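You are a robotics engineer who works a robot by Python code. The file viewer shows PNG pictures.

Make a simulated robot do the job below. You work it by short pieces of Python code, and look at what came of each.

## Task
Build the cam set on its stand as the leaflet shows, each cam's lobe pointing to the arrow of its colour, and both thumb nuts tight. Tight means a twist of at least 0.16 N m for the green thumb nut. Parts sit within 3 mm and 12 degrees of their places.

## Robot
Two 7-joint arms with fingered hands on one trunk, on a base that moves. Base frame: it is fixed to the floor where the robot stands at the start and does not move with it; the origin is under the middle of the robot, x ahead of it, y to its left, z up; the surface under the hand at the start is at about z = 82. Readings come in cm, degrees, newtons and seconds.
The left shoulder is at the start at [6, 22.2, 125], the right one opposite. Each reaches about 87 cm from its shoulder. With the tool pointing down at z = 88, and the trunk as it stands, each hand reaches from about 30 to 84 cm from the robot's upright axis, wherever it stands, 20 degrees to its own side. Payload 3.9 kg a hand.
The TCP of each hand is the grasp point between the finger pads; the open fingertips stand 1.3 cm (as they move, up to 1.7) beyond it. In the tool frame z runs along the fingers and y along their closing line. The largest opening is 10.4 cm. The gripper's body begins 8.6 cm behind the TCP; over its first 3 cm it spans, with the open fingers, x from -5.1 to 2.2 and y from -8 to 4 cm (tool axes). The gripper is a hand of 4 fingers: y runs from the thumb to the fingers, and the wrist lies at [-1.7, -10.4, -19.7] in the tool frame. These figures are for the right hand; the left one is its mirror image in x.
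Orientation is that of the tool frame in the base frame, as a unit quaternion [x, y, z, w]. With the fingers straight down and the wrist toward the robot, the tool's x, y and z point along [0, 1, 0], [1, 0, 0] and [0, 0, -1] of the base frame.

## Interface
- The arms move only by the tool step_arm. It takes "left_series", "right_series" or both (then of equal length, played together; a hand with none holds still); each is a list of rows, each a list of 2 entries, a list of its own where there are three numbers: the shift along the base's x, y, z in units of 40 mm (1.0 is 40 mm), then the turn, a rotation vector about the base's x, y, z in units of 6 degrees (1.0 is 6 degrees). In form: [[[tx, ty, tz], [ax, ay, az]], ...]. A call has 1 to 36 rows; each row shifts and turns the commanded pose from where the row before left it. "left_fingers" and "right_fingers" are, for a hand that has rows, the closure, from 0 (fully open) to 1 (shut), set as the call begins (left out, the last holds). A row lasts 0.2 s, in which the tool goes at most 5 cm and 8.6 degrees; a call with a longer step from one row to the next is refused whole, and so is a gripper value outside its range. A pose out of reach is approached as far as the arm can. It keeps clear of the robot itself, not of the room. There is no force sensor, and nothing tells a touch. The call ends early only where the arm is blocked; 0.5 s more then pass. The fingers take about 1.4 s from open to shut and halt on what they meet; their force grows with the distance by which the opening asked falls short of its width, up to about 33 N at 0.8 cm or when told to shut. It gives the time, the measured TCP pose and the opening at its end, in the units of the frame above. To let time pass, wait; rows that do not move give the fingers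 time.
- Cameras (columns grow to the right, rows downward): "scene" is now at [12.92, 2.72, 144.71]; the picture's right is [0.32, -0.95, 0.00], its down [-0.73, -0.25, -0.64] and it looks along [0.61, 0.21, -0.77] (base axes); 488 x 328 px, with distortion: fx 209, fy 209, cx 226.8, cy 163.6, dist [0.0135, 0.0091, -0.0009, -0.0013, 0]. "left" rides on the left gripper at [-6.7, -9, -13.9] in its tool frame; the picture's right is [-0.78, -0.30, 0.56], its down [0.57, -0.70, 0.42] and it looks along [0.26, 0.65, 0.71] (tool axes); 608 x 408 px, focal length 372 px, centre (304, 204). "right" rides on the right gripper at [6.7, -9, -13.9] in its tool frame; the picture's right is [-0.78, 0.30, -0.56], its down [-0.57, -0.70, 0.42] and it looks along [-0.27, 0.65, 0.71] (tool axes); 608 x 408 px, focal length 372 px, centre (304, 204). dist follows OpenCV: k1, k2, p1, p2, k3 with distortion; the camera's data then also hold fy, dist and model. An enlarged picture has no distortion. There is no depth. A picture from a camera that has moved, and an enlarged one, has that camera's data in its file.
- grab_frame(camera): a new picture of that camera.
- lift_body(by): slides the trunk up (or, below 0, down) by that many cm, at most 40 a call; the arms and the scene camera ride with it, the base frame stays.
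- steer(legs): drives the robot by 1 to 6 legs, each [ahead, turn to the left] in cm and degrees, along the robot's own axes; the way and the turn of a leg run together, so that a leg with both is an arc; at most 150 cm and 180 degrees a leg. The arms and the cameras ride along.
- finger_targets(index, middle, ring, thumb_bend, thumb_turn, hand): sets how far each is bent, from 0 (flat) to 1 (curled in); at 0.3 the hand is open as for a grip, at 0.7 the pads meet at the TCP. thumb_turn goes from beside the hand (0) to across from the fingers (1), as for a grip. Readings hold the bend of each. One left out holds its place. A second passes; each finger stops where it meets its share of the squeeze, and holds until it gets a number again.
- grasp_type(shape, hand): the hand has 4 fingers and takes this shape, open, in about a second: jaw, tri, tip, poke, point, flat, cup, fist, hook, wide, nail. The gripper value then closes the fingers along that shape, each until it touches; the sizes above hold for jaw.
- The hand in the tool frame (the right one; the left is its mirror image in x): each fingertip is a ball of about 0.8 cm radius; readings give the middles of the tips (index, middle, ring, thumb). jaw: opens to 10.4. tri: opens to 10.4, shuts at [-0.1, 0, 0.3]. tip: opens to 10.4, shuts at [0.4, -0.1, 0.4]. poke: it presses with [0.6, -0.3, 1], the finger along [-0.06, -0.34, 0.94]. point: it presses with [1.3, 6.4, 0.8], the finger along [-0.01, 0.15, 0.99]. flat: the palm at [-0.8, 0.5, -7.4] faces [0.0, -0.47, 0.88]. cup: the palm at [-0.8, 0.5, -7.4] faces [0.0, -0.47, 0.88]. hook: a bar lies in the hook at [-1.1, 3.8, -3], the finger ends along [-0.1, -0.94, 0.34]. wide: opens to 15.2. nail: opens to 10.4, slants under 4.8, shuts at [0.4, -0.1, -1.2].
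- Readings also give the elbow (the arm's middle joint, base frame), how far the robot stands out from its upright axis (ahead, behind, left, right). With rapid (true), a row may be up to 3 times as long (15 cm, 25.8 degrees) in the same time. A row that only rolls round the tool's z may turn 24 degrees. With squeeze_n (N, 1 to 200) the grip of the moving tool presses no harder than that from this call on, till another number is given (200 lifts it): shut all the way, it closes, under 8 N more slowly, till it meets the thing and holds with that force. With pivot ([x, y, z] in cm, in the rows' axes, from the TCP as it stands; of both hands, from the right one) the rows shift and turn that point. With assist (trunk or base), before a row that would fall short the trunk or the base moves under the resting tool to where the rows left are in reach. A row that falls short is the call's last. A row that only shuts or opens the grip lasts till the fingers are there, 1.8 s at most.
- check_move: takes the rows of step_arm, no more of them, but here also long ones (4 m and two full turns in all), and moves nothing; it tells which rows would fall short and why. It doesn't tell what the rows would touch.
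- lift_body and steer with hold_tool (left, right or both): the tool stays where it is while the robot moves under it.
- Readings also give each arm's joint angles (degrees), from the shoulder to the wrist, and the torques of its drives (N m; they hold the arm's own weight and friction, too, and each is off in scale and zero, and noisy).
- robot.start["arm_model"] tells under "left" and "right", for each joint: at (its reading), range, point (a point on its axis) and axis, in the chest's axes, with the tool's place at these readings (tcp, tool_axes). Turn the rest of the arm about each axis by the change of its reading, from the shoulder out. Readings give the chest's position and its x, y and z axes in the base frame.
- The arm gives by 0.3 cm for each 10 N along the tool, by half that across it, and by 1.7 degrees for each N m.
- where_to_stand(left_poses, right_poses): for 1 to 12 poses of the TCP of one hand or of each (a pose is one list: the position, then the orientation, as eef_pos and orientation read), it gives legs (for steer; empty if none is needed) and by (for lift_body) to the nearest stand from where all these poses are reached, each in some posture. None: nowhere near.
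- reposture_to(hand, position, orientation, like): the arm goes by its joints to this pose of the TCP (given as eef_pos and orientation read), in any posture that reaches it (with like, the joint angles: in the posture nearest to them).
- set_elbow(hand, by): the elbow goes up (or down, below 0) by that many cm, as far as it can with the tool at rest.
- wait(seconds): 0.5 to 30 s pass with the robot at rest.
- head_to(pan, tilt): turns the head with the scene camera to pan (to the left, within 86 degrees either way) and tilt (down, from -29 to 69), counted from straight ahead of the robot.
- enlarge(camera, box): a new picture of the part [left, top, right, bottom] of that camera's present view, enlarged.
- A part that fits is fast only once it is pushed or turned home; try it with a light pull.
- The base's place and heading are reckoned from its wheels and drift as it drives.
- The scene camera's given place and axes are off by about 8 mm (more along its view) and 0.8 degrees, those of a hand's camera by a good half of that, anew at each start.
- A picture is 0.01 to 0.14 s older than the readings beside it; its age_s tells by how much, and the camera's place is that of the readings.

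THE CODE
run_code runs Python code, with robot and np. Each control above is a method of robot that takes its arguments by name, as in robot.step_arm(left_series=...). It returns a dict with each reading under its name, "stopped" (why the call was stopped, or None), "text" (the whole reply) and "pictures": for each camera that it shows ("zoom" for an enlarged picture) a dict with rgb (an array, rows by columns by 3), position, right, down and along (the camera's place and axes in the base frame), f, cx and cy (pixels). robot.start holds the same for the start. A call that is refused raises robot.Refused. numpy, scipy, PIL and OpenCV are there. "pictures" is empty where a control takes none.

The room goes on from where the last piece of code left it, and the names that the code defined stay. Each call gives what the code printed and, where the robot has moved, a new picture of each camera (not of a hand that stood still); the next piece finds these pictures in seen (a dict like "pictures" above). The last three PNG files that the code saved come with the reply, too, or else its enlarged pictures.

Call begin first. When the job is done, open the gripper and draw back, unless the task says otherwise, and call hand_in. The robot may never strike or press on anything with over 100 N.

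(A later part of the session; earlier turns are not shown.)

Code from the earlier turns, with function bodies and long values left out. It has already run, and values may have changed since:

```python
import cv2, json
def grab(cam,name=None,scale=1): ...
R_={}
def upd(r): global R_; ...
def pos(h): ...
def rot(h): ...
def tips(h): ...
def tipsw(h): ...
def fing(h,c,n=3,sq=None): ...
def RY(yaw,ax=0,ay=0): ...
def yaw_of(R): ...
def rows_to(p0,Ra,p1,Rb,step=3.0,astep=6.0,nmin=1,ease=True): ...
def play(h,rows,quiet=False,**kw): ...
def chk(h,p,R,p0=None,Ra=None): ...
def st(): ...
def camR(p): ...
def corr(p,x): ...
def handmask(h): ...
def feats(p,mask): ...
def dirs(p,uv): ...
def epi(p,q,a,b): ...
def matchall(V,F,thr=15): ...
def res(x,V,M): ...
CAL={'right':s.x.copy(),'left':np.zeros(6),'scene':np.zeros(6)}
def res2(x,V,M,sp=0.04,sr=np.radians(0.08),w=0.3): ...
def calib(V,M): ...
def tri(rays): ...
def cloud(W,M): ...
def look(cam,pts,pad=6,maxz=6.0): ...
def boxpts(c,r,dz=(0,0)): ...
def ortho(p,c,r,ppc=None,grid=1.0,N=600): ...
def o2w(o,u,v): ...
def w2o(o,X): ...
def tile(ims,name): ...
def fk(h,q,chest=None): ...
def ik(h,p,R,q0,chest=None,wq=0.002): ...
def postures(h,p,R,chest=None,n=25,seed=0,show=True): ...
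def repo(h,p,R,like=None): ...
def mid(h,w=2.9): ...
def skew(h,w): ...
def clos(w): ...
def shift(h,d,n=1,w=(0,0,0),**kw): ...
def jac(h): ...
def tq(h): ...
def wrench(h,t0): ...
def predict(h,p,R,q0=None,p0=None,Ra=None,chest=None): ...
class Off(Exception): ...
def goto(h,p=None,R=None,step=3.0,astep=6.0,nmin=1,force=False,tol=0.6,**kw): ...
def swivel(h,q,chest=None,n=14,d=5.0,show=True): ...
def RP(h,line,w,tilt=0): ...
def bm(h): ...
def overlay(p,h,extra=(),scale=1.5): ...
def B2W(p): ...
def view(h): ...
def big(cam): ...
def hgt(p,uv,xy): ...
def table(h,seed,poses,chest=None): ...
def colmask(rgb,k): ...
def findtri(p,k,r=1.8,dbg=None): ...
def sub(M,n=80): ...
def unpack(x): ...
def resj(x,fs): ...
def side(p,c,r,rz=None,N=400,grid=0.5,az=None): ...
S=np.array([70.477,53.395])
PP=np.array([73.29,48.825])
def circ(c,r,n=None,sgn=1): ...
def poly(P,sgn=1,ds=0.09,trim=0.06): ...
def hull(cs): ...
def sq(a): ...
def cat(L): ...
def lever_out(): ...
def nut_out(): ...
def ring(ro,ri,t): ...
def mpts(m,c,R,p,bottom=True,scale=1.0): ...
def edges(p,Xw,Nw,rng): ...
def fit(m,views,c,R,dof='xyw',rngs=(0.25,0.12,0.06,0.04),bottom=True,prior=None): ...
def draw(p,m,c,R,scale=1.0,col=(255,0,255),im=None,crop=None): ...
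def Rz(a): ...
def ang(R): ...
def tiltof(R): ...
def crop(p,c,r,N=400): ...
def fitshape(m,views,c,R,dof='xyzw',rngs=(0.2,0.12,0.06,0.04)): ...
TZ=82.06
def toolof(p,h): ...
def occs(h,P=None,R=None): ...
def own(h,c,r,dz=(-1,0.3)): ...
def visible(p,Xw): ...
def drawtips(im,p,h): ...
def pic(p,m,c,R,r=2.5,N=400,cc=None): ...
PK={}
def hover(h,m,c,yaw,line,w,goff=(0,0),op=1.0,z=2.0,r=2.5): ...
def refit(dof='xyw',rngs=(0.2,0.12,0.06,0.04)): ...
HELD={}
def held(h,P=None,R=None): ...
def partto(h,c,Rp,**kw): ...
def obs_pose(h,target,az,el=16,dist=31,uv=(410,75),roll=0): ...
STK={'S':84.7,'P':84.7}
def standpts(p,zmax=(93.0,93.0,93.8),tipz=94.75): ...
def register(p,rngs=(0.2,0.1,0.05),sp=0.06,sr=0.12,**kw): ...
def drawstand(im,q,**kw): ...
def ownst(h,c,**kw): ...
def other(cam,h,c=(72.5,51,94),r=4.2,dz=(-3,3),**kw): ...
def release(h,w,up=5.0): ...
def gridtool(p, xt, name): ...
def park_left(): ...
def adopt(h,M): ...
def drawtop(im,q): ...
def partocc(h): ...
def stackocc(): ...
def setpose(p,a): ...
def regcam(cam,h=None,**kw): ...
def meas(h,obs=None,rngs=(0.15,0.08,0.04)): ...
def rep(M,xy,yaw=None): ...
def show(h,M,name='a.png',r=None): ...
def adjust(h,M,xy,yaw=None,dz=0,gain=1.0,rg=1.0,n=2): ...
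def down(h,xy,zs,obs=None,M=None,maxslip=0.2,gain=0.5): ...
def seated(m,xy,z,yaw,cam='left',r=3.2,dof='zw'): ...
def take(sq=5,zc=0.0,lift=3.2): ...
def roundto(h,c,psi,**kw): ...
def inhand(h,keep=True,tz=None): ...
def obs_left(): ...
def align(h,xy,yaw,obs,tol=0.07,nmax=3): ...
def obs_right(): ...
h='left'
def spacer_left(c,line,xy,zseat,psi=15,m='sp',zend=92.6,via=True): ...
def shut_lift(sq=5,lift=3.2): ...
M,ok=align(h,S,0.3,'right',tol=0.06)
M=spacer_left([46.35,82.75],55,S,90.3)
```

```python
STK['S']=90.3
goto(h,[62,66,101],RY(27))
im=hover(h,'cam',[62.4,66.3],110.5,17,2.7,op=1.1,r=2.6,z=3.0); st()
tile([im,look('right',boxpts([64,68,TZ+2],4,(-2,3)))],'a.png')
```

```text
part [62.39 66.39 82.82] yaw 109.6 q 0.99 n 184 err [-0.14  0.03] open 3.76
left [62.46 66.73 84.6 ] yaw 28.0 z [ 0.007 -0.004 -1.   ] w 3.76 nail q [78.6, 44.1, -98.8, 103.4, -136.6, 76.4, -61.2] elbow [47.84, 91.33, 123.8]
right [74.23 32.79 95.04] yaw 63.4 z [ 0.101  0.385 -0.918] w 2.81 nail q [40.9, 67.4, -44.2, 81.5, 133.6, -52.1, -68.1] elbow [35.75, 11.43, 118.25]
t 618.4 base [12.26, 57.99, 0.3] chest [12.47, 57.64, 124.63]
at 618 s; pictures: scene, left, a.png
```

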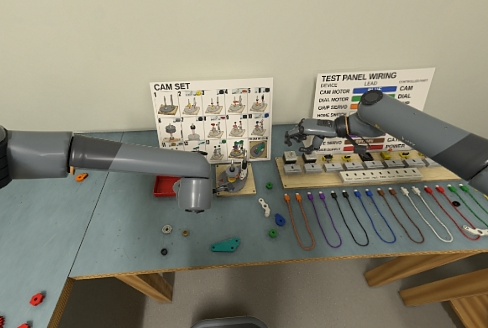

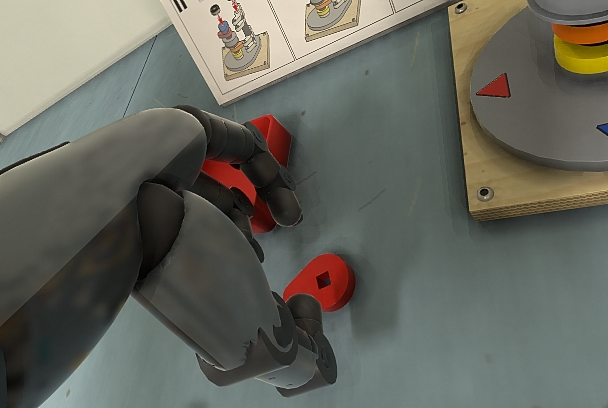

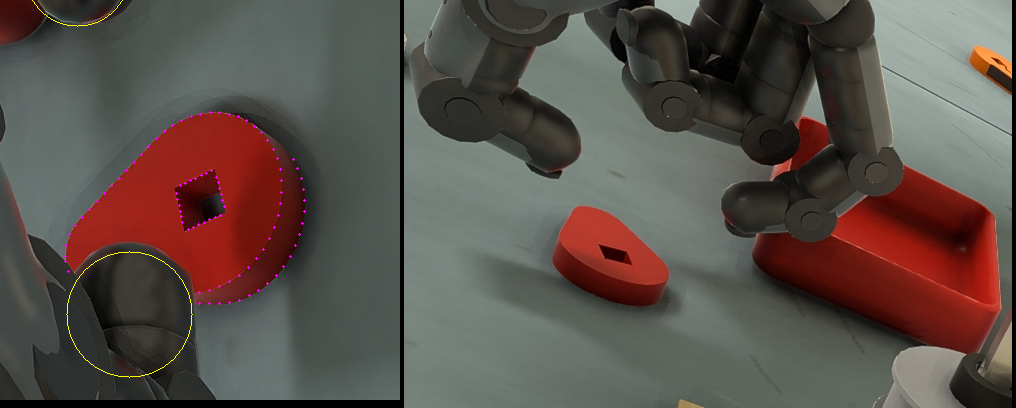

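```python
tile(take(sq=5)+[look('right',boxpts([66,70,TZ+2],4,(-2,3)))],'b.png')
if R_['left_grip_width']>2:
    goto(h,pos(h)+[0,0,13],step=2.5)
    partto(h,[64,63,100],Rz(90.3))
    partto(h,[*S,94.95+0.78+1.5],Rz(90.3),step=2); partto(h,[*S,94.95+0.78+0.4],Rz(90.3),step=.5)
    M,ok=align(h,S,90.3,'right',tol=0.06); show(h,M); print(ok)
```

```text
err [-0.01 -0.04] z 82.28 82.17
err [-0.01  0.04] z 81.58 81.65 w 3.76
shut: w 2.32 part [62.32 66.3  82.82] yaw 107.5 q 0.95 err [-0.07  0.06]
in hand: w 2.31 t [-0.38 -0.09 -1.14] moved [ 0.02  0.09 -0.12] depth -0.15 turned [-0.9 -1.4  0.6] q 0.99
top 96.24 off [-0.05 -0.06] yaw 89.8 tilt [-0.3  0.3] obs [-0.7  0.2] q 0.93 gap 0.02 | slip [-0.09 -0.08  0.11] [-0.4 -0.3 -0.4] q 0.99
top 96.22 off [-0.03  0.02] yaw 90.5 tilt [0.2 0.2] obs [-0.3  0.1] q 0.93 gap 0.02 | slip [-0.01 -0.01  0.01] [-0.  -0.   0.1] q 0.99
True
at 631 s; pictures: scene, left, b.png, a.png
```

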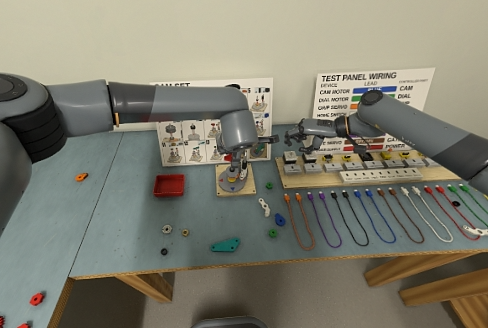

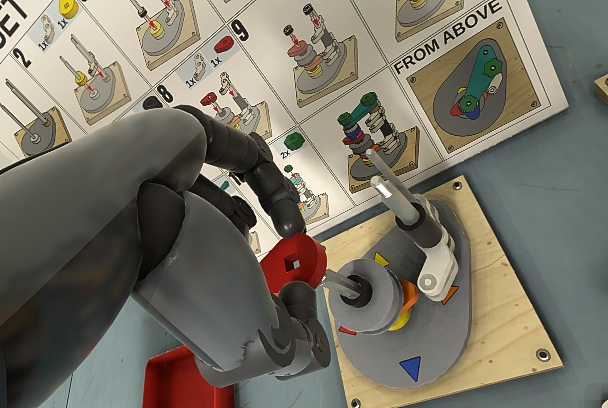

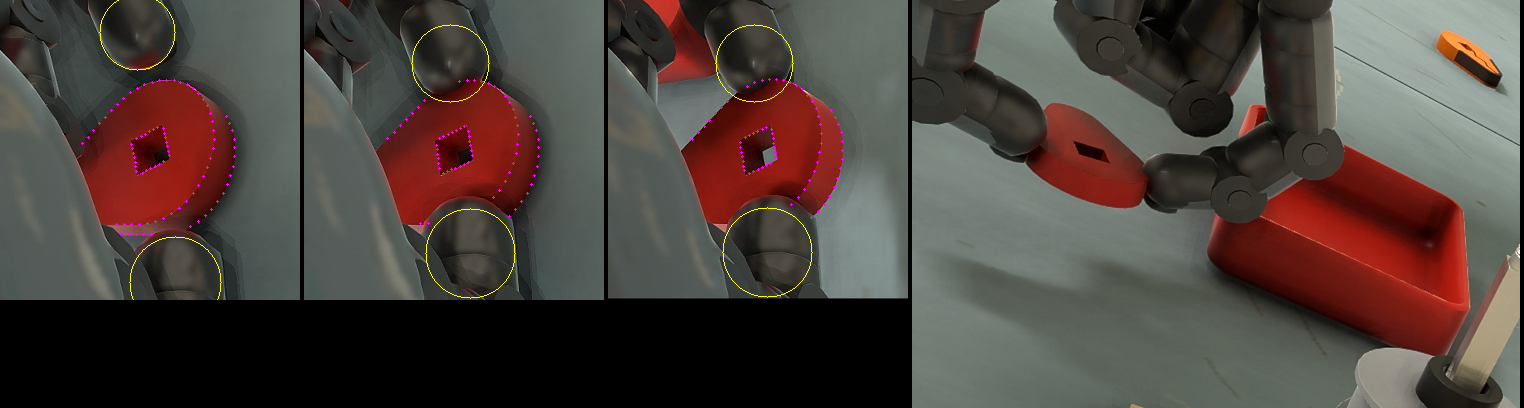

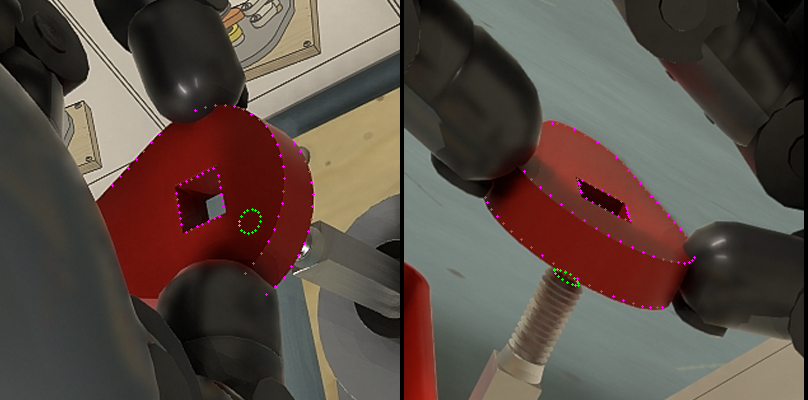

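```python
M=down(h,S,[95.85,95.4,94.9,94.45,94.05,93.7,93.2,92.5,91.7],obs='right',M=M,gain=0.4,maxslip=0.25); show(h,M)
if M['c'][2]<92.0 and M['slip'][2]<0.25:
    release(h,3.6,up=6); tile(seated('cam',S,91.08,90.3,cam='right'),'b.png')
```

```text
top 95.93 off [ 0.   -0.02] yaw 90.4 tilt [0.2 0.3] obs [-0.2  0.1] q 0.93 gap 0.02 | slip [ 0.    0.01 -0.01] [-0.1  0.  -0. ] q 0.97
top 95.36 off [-0.   -0.01] yaw 90.6 tilt [0.2 0.2] obs [-0.2  0.1] q 0.95 gap 0.01 | slip [-0.02 -0.02  0.04] [-0.  -0.   0.1] q 0.98
top 94.90 off [-0.05 -0.09] yaw 90.8 tilt [0.3 0.4] obs [-0.2  0.2] q 0.88 gap 0.06 | slip [-0.03 -0.07  0.14] [-0.1 -0.   0.2] q 0.96
top 94.41 off [-0.03 -0.09] yaw 92.0 tilt [-3.7  0.5] obs [-4.   0.2] q 0.94 gap 0.02 | slip [-0.09 -0.06  0.02] [-0.3 -4.   1.6] q 0.91
top 94.04 off [-0.04  0.01] yaw 91.7 tilt [-3.8  0.6] obs [-4.1  0.5] q 0.98 gap 0.03 | slip [-0.07 -0.01 -0.06] [-0.4 -4.   1.3] q 0.97
top 93.72 off [-0.02  0.02] yaw 91.2 tilt [-3.3  1. ] obs [-3.3  1. ] q 0.96 gap 0.04 | slip [-0.04  0.02 -0.11] [-0.8 -3.5  0.8] q 0.95
top 93.13 off [0.02 0.13] yaw 100.3 tilt [-2.4 -0.4] obs [-2.9  0.2] q 0.82 gap 0.06 | slip [ 0.01  0.15 -0.17] [ 0.5 -2.6  9.9] q 0.76
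SLIP: stop [ 2.  -2.4  0.3]
at 637 s; pictures: scene, left, a.png
```

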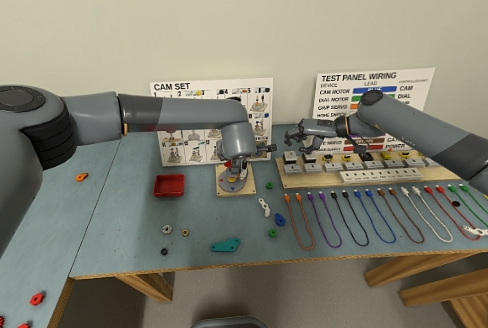

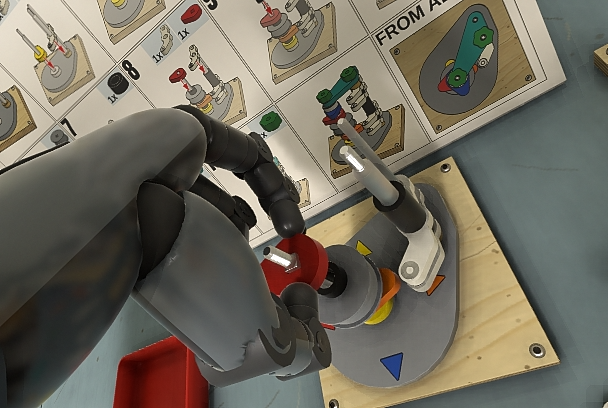

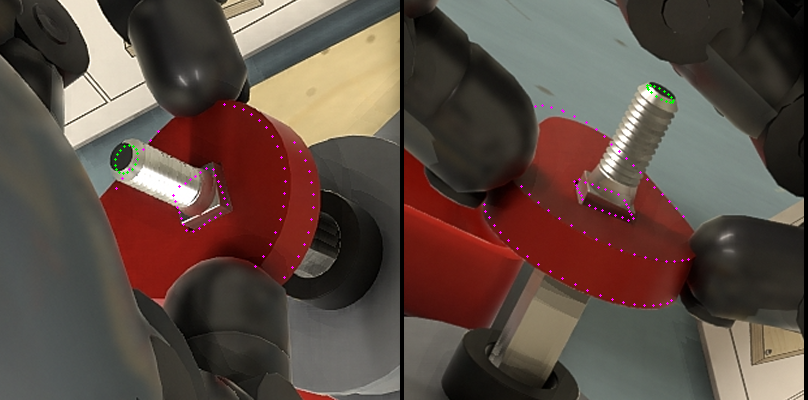

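```python
shift(h,[0,0,-0.8],4,w=[0,1.5,0]); 
release(h,3.6,up=6); tile(seated('cam',S,91.08,90.3,cam='right'),'b.png')
```

```text
cam top z 91.11 (expected 91.08) yaw 90.8 q 0.69
at 641 s; pictures: scene, left, b.png
```

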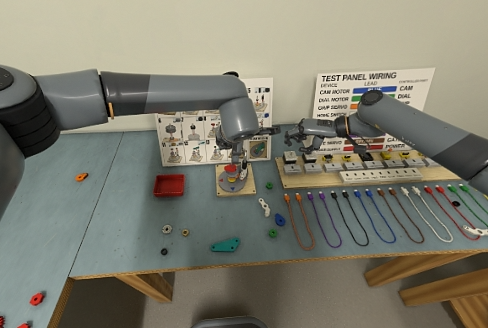

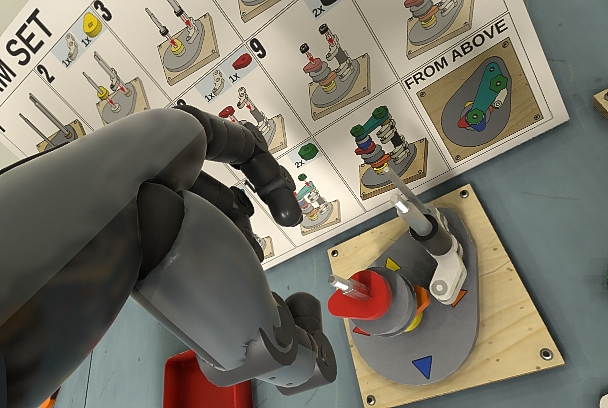

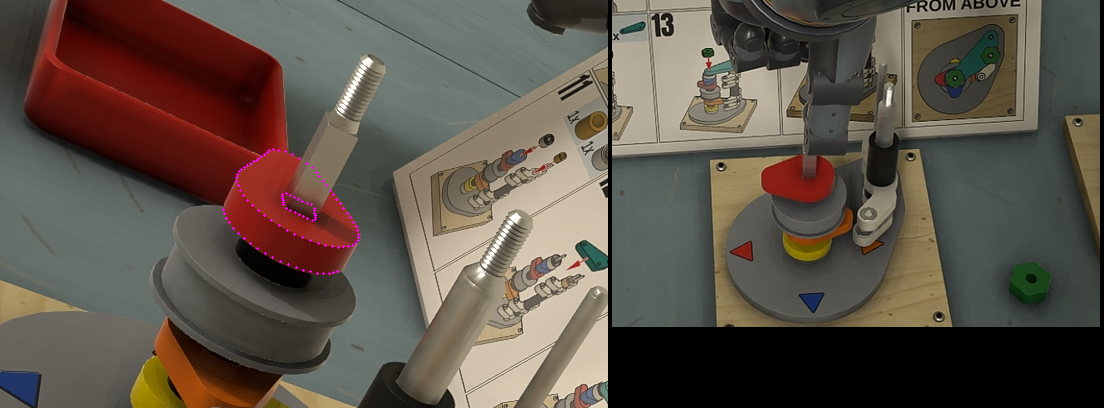

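```python
STK['S']=91.1; STK['extra']+=[(np.array([70.5,55.2,90.7]),0.9)]
goto('left',[63,70,102],RY(0)); st()
for az,el in [(-40,18),(-40,28),(-25,20),(-25,28),(-15,20)]:
    o=obs_pose('left',[72,51,95],az,el=el,dist=33); q,mg,ez,e=predict('left',*o); print(az,el,o[0].round(1),round(yaw_of(o[1])),q.round(0),round(mg),round(ez),round(e,2))
```

```text
left [ 63.17  70.04 101.94] yaw -0.0 z [ 0.001  0.001 -1.   ] w 3.64 nail q [90.5, 74.4, -89.8, 120.9, -118.9, 61.8, -103.3] elbow [39.61, 101.28, 133.66]
right [74.23 32.81 95.04] yaw 63.5 z [ 0.105  0.384 -0.917] w 2.81 nail q [40.9, 67.4, -44.2, 81.5, 133.6, -52.1, -68.1] elbow [35.75, 11.43, 118.25]
t 643.2 base [12.26, 57.99, 0.3] chest [12.47, 57.65, 124.62]
-40 18 [63.4 69.4 95.4] -28 [  69.   83.  -88.  128. -169.   26.  -92.] -5 128 0.0
-40 28 [63.6 69.1 98.6] -29 [  83.   82.  -94.  122. -132.   27. -121.] 20 132 0.0
-25 20 [58.9 66.5 96. ] -13 [  76.   75.  -93.  139. -169.   58.  -79.] -5 128 0.01
-25 28 [59.2 66.3 98.6] -14 [  84.   76.  -91.  135. -148.   55.  -90.] 9 131 0.0
-15 20 [56.4 64.  96. ] -3 [  79.   61.  -95.  140. -166.   80.  -69.] -2 127 0.01
at 643 s; pictures: scene, left
```

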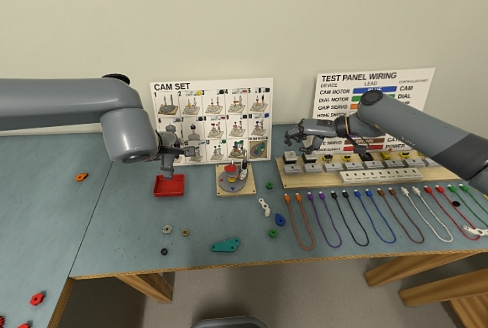

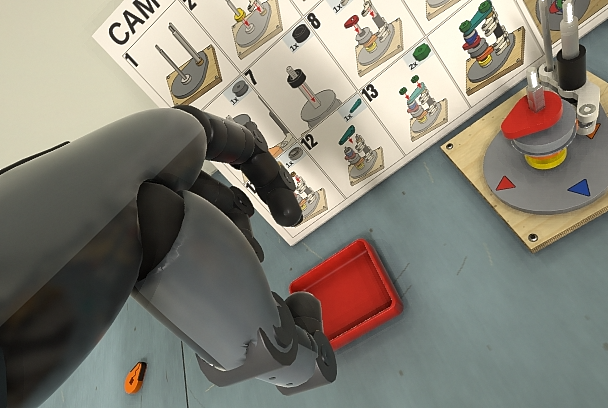

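```python
OL2=obs_pose('left',[72,51,95],-40,el=26,dist=33)
goto('left',*OL2,step=2); fing('left',0.7,1)
h='right'
goto(h,[66,36,101],RY(85)); goto(h,[60,42,94],RY(100))
im=hover(h,'lever',[60.1,43.05],24,114,1.8,op=1.2,r=3.2,z=2.2)
if np.linalg.norm(PK['e'][:2])<0.5:
    tile([im]+take(sq=5),'b.png')
    goto(h,pos(h)+[0,0,13.5],step=2.5)
    partto(h,[66,46,99.5],Rz(0.1))
    partto(h,[*PP,94.95+0.78+1.2],Rz(0.1),step=2); partto(h,[*PP,94.95+0.78+0.4],Rz(0.1),step=.5)
    M,ok=align(h,PP,0.1,'left'); show(h,M); print(ok)
```

```text
part [60.1  43.18 82.84] yaw 23.8 q 0.97 n 238 err [-0.07  0.16] open 2.97
err [-0.12  0.02] z 82.06 82.12
err [-0.02 -0.01] z 81.53 81.62 w 2.96
shut: w 1.57 part [60.11 43.07 82.84] yaw 25.8 q 0.85 err [ 0.12 -0.12]
in hand: w 1.57 t [ 0.36 -0.19 -1.25] moved [ 0.04  0.07 -0.13] depth 0.10 turned [2.3 0.9 1.2] q 0.94
top 96.24 off [-0.11  0.08] yaw -1.4 tilt [-0.7  3.3] obs [-0.8  3.3] q 0.93 gap 0.05 | slip [-0.1  -0.02  0.12] [-3.5 -0.5 -1.4] q 0.96
top 96.29 off [-0.1  -0.04] yaw -0.1 tilt [-0.1  0.8] obs [-0.2  0.9] q 0.97 gap 0.04 | slip [ 0.02  0.01 -0.02] [0.1 0.  0. ] q 0.96
top 96.25 off [-0.06  0.09] yaw -0.0 tilt [-0.   0.3] obs [-0.1  0.6] q 0.97 gap 0.05 | slip [ 0.    0.   -0.01] [-0.   0.1  0.1] q 0.96
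top 96.24 off [-0.03  0.04] yaw 0.1 tilt [-0.1 -0.3] obs [-0.1  0.1] q 0.97 gap 0.02 | slip [-0.01 -0.01  0.04] [0.1 0.  0. ] q 0.95
True
at 665 s; pictures: scene, right, left, b.png, a.png
```

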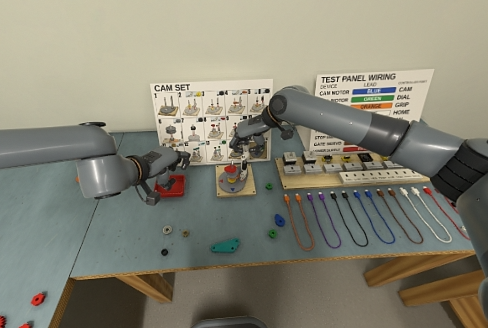

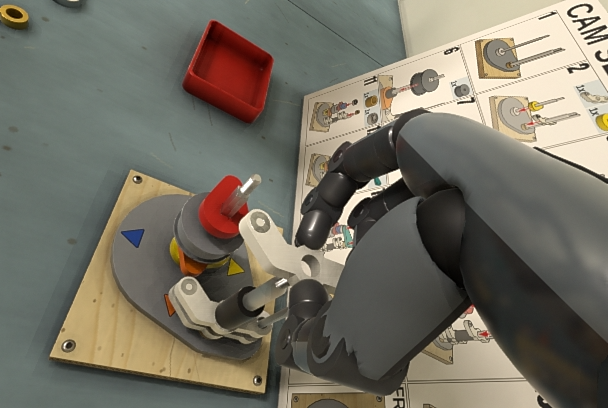

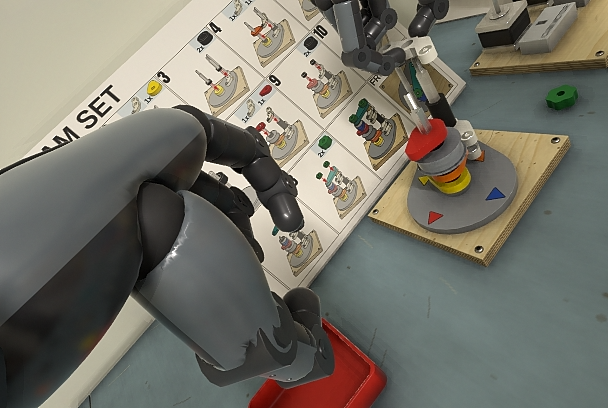

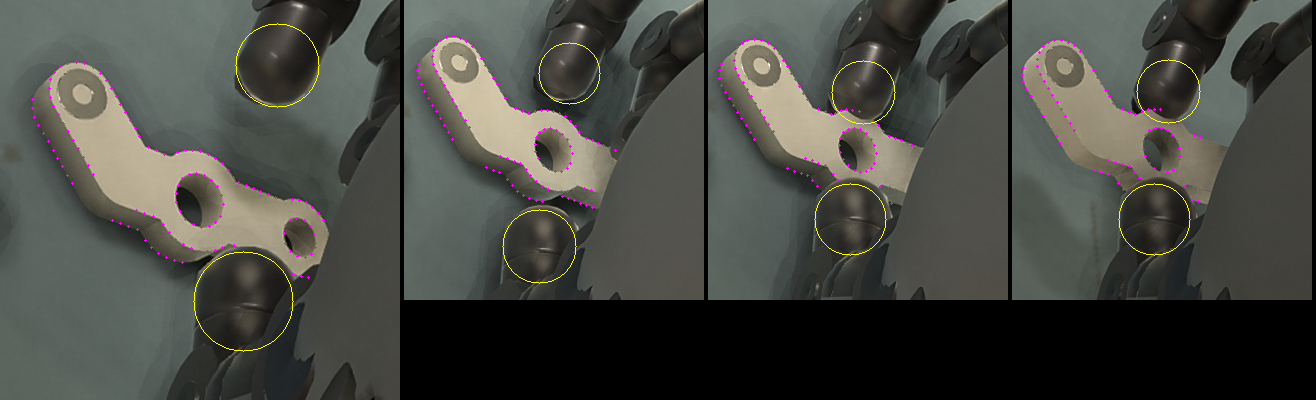

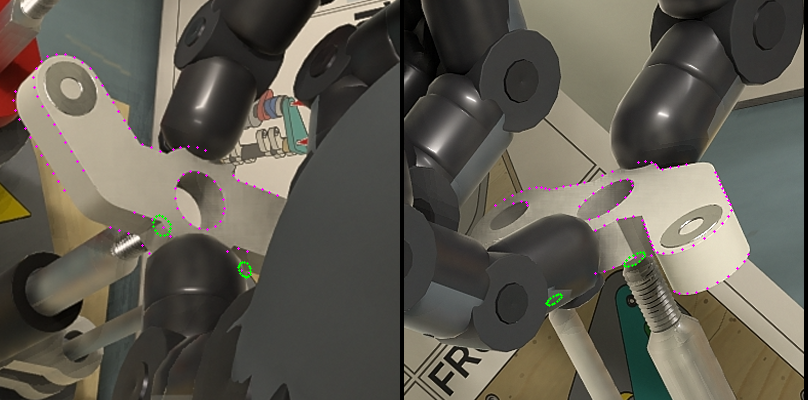

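```python
M=down(h,PP,[95.3,94.5,93.9,93.3],M=M,gain=0.4)
tile([crop(look('left',boxpts([*PP,94],3)),np.r_[PP,94],3.5,400),pic(M['V'][0],'lever',M['c'],M['R'],3.5)],'a.png')
if M['c'][2]<93.55 and M['slip'][2]<0.15:
    release(h,2.8); tile(seated('lever',PP,91.1,0),'b.png')
```

```text
top 95.40 off [ 0.08 -0.01] yaw 0.0 tilt [-0. -0.]  | slip [0.02 0.01 0.02] [-0.1  0.   0. ] q 0.96
top 94.37 off [ 0.01 -0.15] yaw 0.9 tilt [-0.1 -2.6]  | slip [ 0.02 -0.04 -0.01] [ 2.3 -0.   0.8] q 0.95
top 93.87 off [-0.01 -0.02] yaw 0.9 tilt [-0.  -2.6]  | slip [ 0.02 -0.04 -0.01] [ 2.3 -0.   0.9] q 0.94
top 93.33 off [-0.07 -0.07] yaw 1.3 tilt [-0.3 -3. ]  | slip [ 0.01 -0.04 -0.02] [ 2.7 -0.2  1.2] q 0.95
lever top z 91.07 (expected 91.10) yaw 0.6 q 0.85
at 672 s; pictures: scene, right, a.png, b.png
```

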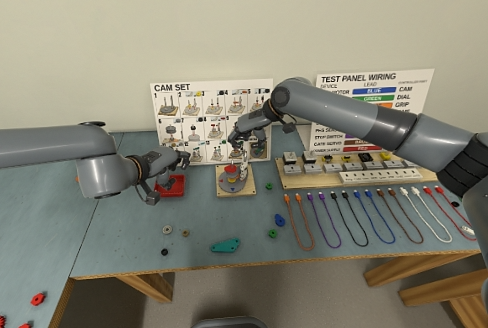

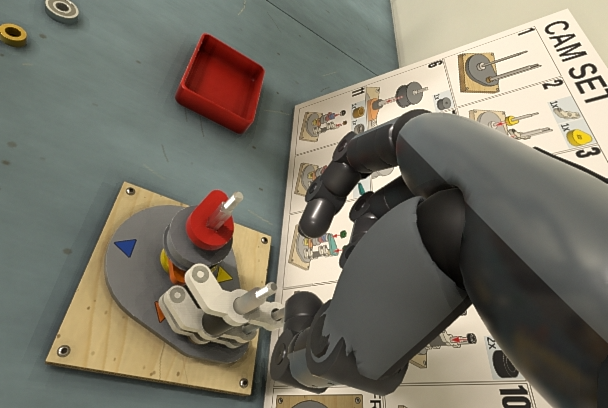

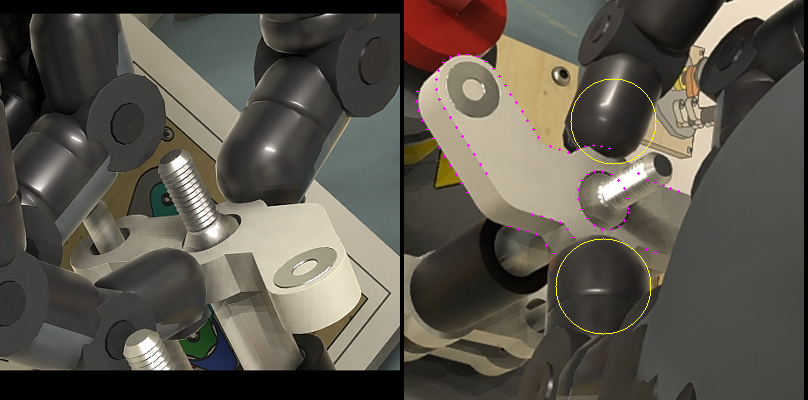

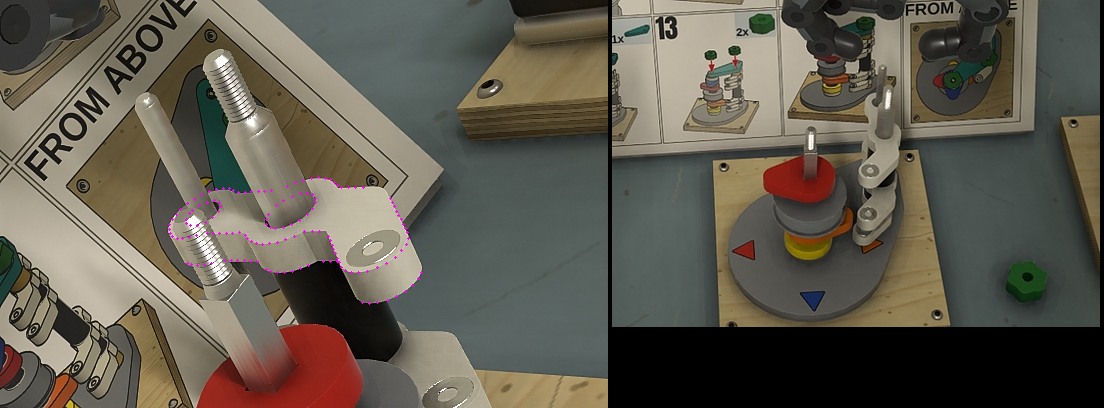

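```python
STK['P']=91.1; STK['extra']+=[(np.array([70.5,50.0,90.7]),0.9),(np.array([71.5,49.1,90.7]),0.9),(np.array([75.5,48.8,90.7]),0.9)]
goto('right',[70,44,103],RY(70)); obs_right()
goto('left',[63,70,102],RY(0))
h='left'
M=spacer_left([47.65,74.55],50,S,91.9)
```

```text
part [47.62 74.57 82.82] yaw 0.0 q 0.97 n 114 err [-0.07 -0.07] open 2.92
err [ 0.04 -0.01] z 82.34 82.22
err [-0.01  0.  ] z 81.76 81.58 w 2.92
shut: w 1.22 part [47.41 74.36 82.82] yaw 0.0 q 0.98 err [-0.12 -0.12]
in hand: w 1.2 t [-0.4  -0.22 -1.2 ] moved [-0.03  0.05 -0.15] depth -0.00 turned [ 3. -2.  0.] q 0.96
top 95.99 off [-0.2   0.01] yaw -50.4 tilt [-9.7  0.8] obs [-9.9  1.2] q 0.97 gap 0.03 | slip [-0.11 -0.1  -0.08] [-0.5 -9.7 -0.2] q 0.98
top 95.99 off [-0.16 -0.01] yaw -50.0 tilt [-1.7 -0.2] obs [-1.8  0.3] q 0.96 gap 0.02 | slip [-0.    0.01 -0.01] [0.  0.2 0. ] q 0.95
top 96.11 off [-0.05 -0.09] yaw -49.9 tilt [ 0.1 -0.3] obs [-0.3  0.2] q 0.98 gap 0.00 | slip [-0.02 -0.02  0.03] [0.1 0.2 0. ] q 0.94
top 95.11 off [ 0.03 -0.02] yaw -50.1 tilt [-0.1 -0.3]  | slip [-0.  0. -0.] [-0.  -0.2 -0. ] q 0.94
top 94.50 off [0.1  0.01] yaw -50.1 tilt [-0.6 -0.4]  | slip [-0. -0. -0.] [ 0.1 -0.7 -0. ] q 0.90
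top 93.92 off [0.03 0.  ] yaw -50.1 tilt [-0.8  0.1]  | slip [-0.01 -0.01 -0.01] [-0.4 -0.8 -0. ] q 0.90
top 93.21 off [-0.06 -0.01] yaw -50.0 tilt [-0.9  0.1]  | slip [-0.01 -0.02 -0.01] [-0.4 -1.  -0. ] q 0.90
top 92.63 off [-0.   -0.01] yaw -50.2 tilt [-4.1  1. ]  | slip [-0.09 -0.01 -0.03] [-1.3 -4.2 -0. ] q 0.97
sp top z 91.86 (expected 91.90) yaw 0.0 q 0.75
at 708 s; pictures: scene, right, left, b.png, a.png, c.png
```

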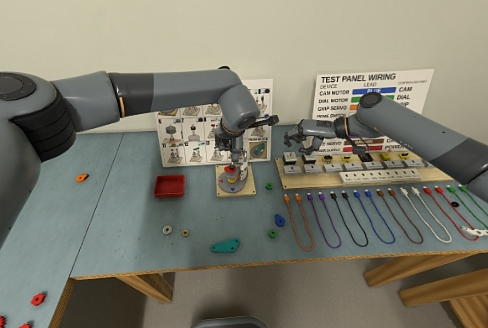

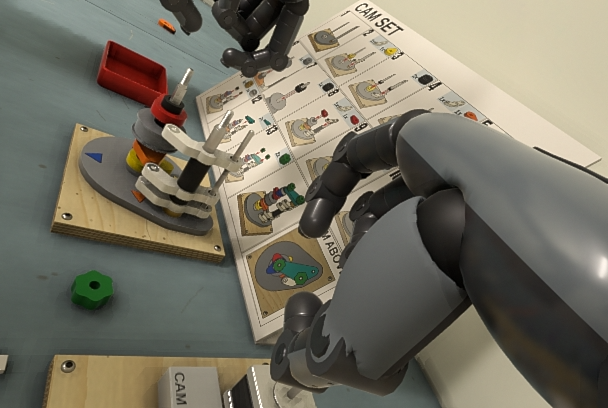

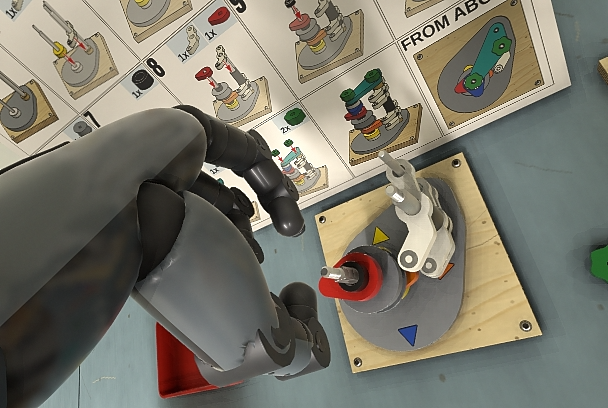

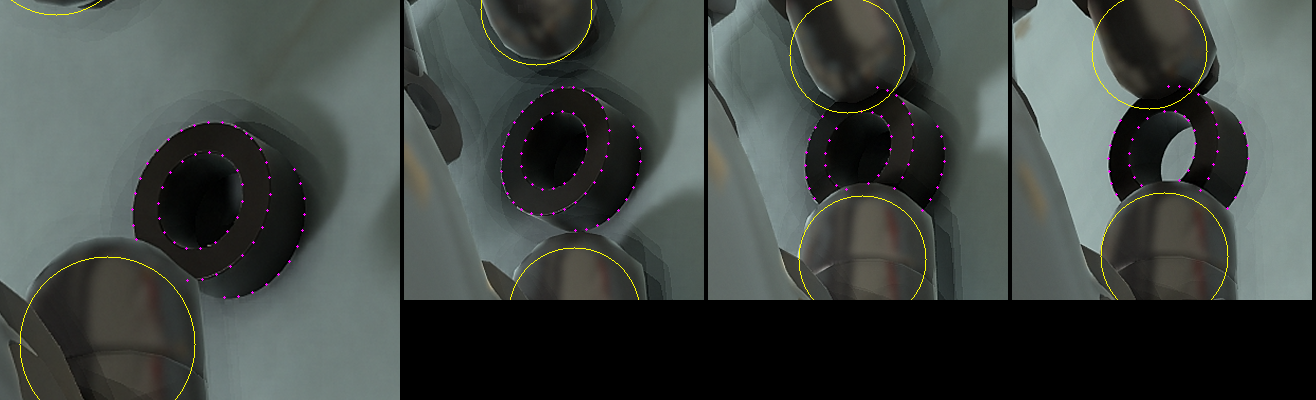

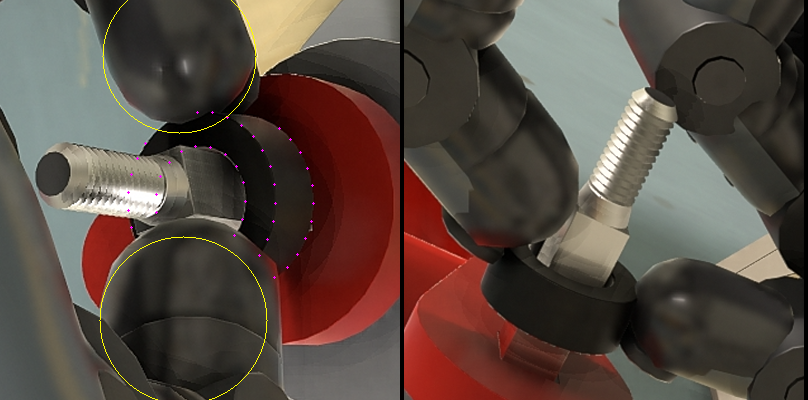

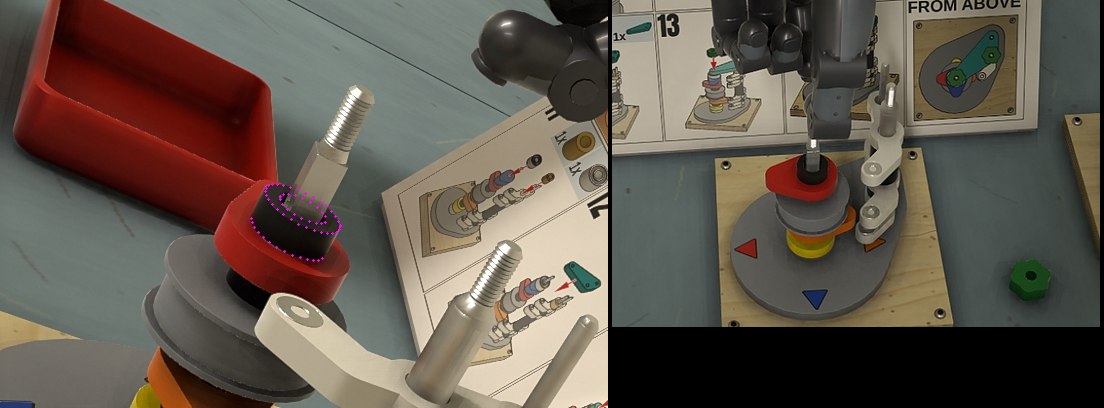

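```python
STK['S']=91.9
goto('left',[63,68,103],RY(5)); goto('left',[62,72,110],RY(0))
h='right'
goto(h,[66,28,106],RY(62)); goto(h,[54,5,106],RY(20))
upd(robot.lift_body(by=-8)); upd(robot.head_to(pan=-45,tilt=45))
for p,y in [([57.5,-20.3,81.6],-15),([57.5,-20.3,81.6],10),([47.5,-19.3,81.6],-23)]:
    q,mg,ez,e=predict(h,np.array(p,float),RY(y)); print(p,y,q.round(0),round(mg),round(ez),round(e,2))
goto(h,[54,-22,93],RY(-10)); st()
B1=corr(big(h),CAL[h]); 
tile([ortho(B1,[53,-19.5,TZ+.4],8,N=800)],'a.png')
```

```text
[57.5, -20.3, 81.6] -15 [ 36.  85. -69.  39. 145. -38. -45.] 16 115 0.04
[57.5, -20.3, 81.6] 10 [ 31.  78. -40.  28. 132. -63. -70.] 7 112 5.64
[47.5, -19.3, 81.6] -23 [ 34. 104. -86.  66. 168. -22. -51.] -4 123 0.0
left [ 61.98  72.07 102.08] yaw -0.0 z [-0.003 -0.003 -1.   ] w 2.52 nail q [98.0, 84.1, -87.3, 123.5, -106.4, 64.2, -113.0] elbow [35.21, 102.93, 129.16]
right [ 53.86 -21.93  93.09] yaw -10.4 z [-0.007 -0.001 -1.   ] w 2.81 nail q [40.3, 100.2, -70.4, 47.3, 147.7, -48.1, -47.8] elbow [26.09, 7.02, 121.99]
t 721.3 base [12.26, 57.99, 0.3] chest [12.4, 57.62, 117.26]
at 721 s; pictures: scene, right, left, a.png
```

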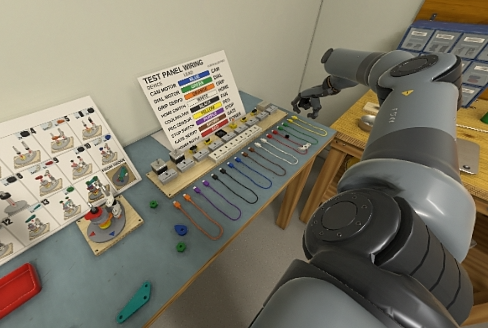

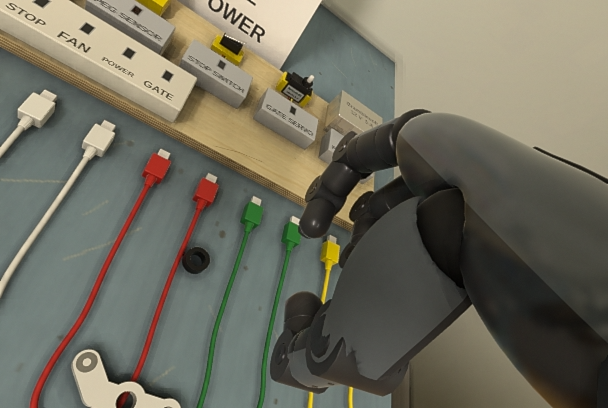

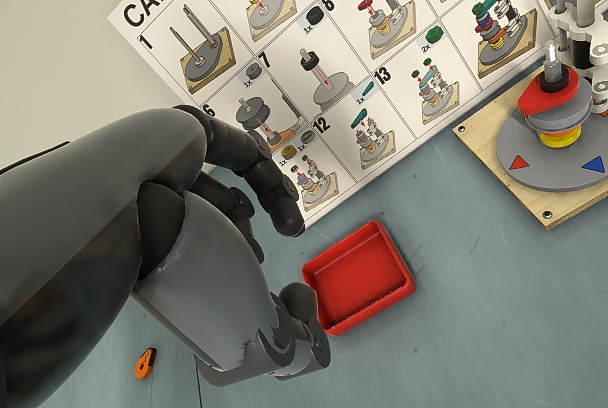

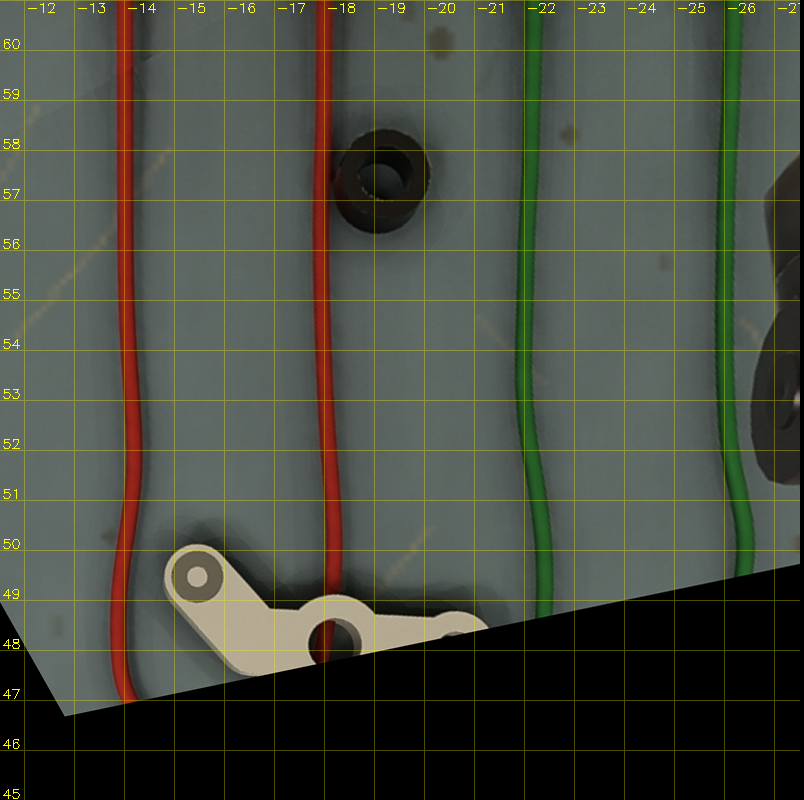

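```python
im=hover(h,'sp',[57.35,-19.2],0,-7,1.5,op=1.15,r=1.8,z=1.6); st()
p=corr(big(h),CAL[h]); o=ortho(p,[57,-19.5,TZ+.3],6,N=500); 
for X in tipsw(h)[[0,3]]: u,v=w2o(o,X); cv2.circle(o['rgb'],(int(u),int(v)),int(0.8*o['ppc']),(0,255,255),1)
tile([im,o],'a.png')
```

```text
part [ 57.28 -19.21  82.82] yaw 0.0 q 0.96 n 108 err [-0.04  0.01] open 2.7
left [ 62.    72.05 102.08] yaw 0.0 z [-0.003  0.    -1.   ] w 2.52 nail q [98.0, 84.1, -87.3, 123.5, -106.4, 64.2, -113.0] elbow [35.32, 102.61, 128.77]
right [ 57.21 -19.56  83.1 ] yaw -21.9 z [-0.003 -0.002 -1.   ] w 2.7 nail q [36.3, 93.4, -73.5, 55.5, 137.0, -27.9, -26.6] elbow [27.16, 7.03, 118.51]
t 724.5 base [12.26, 57.99, 0.3] chest [12.42, 57.59, 117.26]
at 724 s; pictures: scene, right, a.png
```

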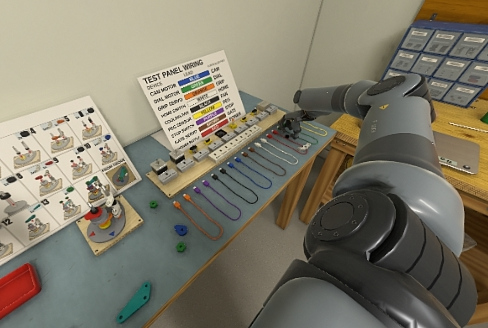

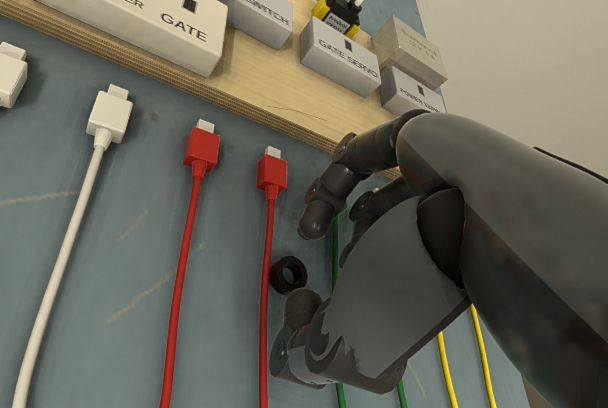

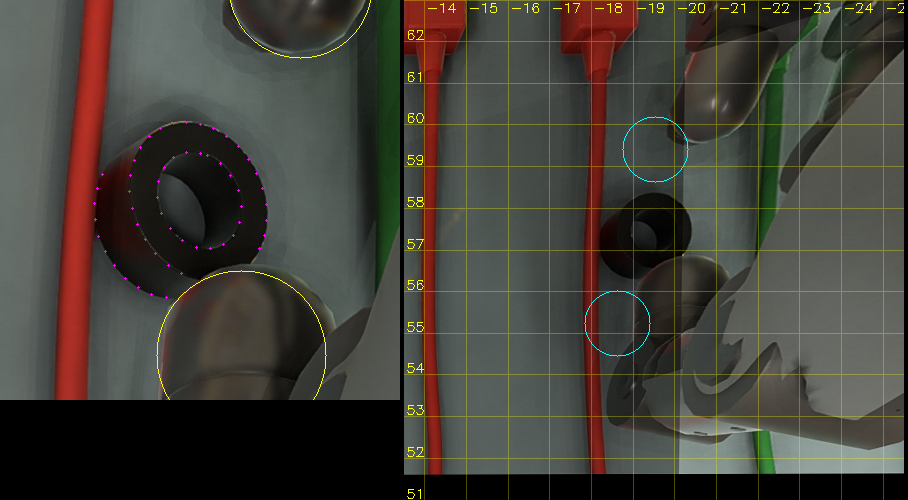

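```python
im=hover(h,'sp',PK['c'][:2],0,1,1.5,op=1.1,r=1.8,z=1.6); print(tipsw(h)[[0,3]].round(2))
ims=take(sq=4,zc=-0.05); ims.append(cv2.resize(np.asarray(grab(h)['rgb']),(447,300))); tile(ims,'a.png')
```

```text
part [ 57.26 -19.21  82.82] yaw 0.0 q 0.95 n 115 err [-0.01  0.13] open 2.7
[[ 59.38 -19.37  84.32]
 [ 55.11 -19.07  84.4 ]]
err [0.04 0.11] z 82.24 82.19
err [ 0.04 -0.11] z 81.66 81.74 w 2.67
err [ 0.04 -0.11] z 81.64 81.72 w 2.7
err [0.03 0.01] z 81.55 81.69 w 2.69
shut: w 1.4 part [ 57.26 -19.17  82.82] yaw 0.0 q 0.93 err [-0.16  0.16]
in hand: w 1.34 t [ 0.57 -0.25 -1.33] moved [ 0.05 -0.07 -0.13] depth -0.03 turned [-0.1  0.1  0. ] q 0.95
at 732 s; pictures: scene, right, a.png
```

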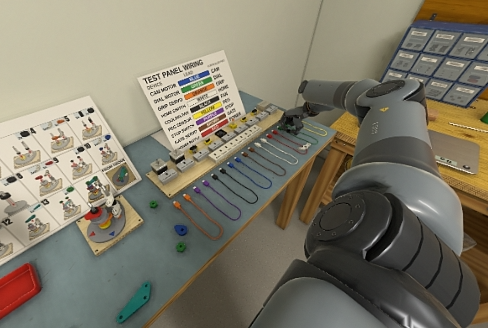

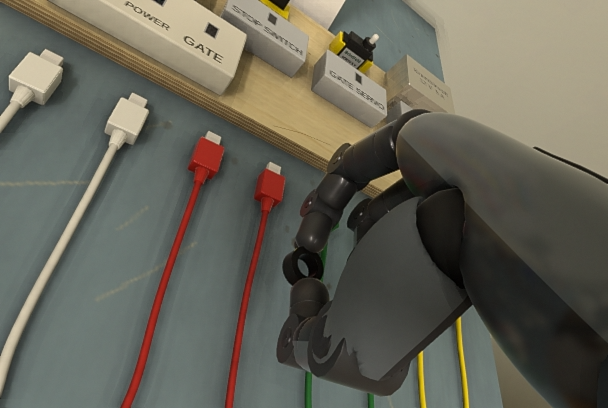

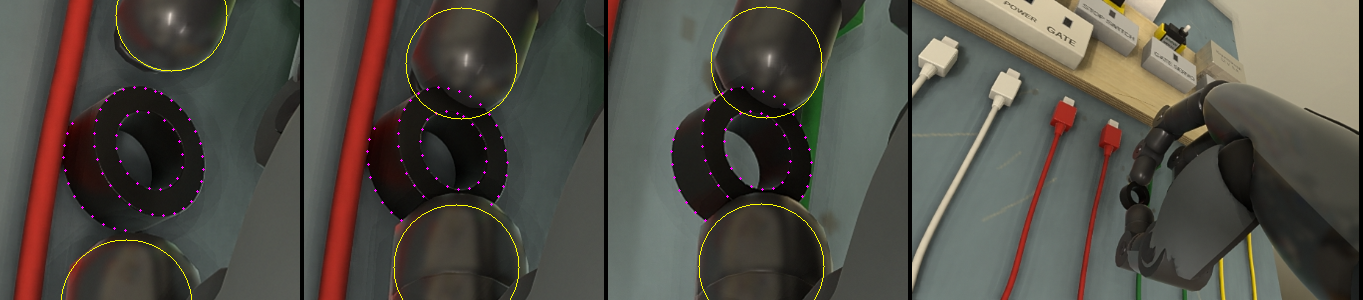

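```python
goto(h,[50,-22,92],RY(-15),step=2); LV1=look(h,boxpts([48,-18,TZ+.8],3.6))
goto(h,[50,-12,94],RY(20),step=2); LV2=look(h,boxpts([48,-18,TZ+.8],3.6))
goto(h,[56,8,100],RY(35)); upd(robot.lift_body(by=8)); upd(robot.head_to(pan=-3,tilt=50))
goto(h,[64,32,103],RY(70))
goto('left',[63,70,103],RY(-5)); goto('left',*OL2,step=2)
im=inhand(h)
roundto(h,[68,45,99.5],80); roundto(h,[*PP,94.95+0.78+1.2],80,step=2); roundto(h,[*PP,94.95+0.78+0.4],80,step=.5)
M,ok=align(h,PP,None,'left',tol=0.1); show(h,M); print(ok)
tile([ortho(LV1,[48,-18,TZ+1],4,N=500),ortho(LV2,[48,-18,TZ+1],4,N=500)],'b.png')
```

```text
in hand: w 1.24 t [ 0.51 -0.19 -1.2 ] moved [ 0.02 -0.09 -0.03] depth -0.14 turned [2.  2.3 0. ] q 0.97
top 96.17 off [-0.24 -0.01] yaw 93.7 tilt [ 1.1 -1.6] obs [-0.  -3.5] q 0.85 gap 0.05 | slip [-0.09 -0.02 -0.05] [ 1.7  1.1 -0. ] q 0.93
top 96.06 off [-0.08 -0.01] yaw 93.8 tilt [0.4 0.1] obs [-0.8 -2.1] q 0.88 gap 0.05 | slip [-0.01 -0.01  0.01] [-0.3 -0.1 -0. ] q 0.93
True
at 751 s; pictures: scene, right, left, a.png, b.png
```

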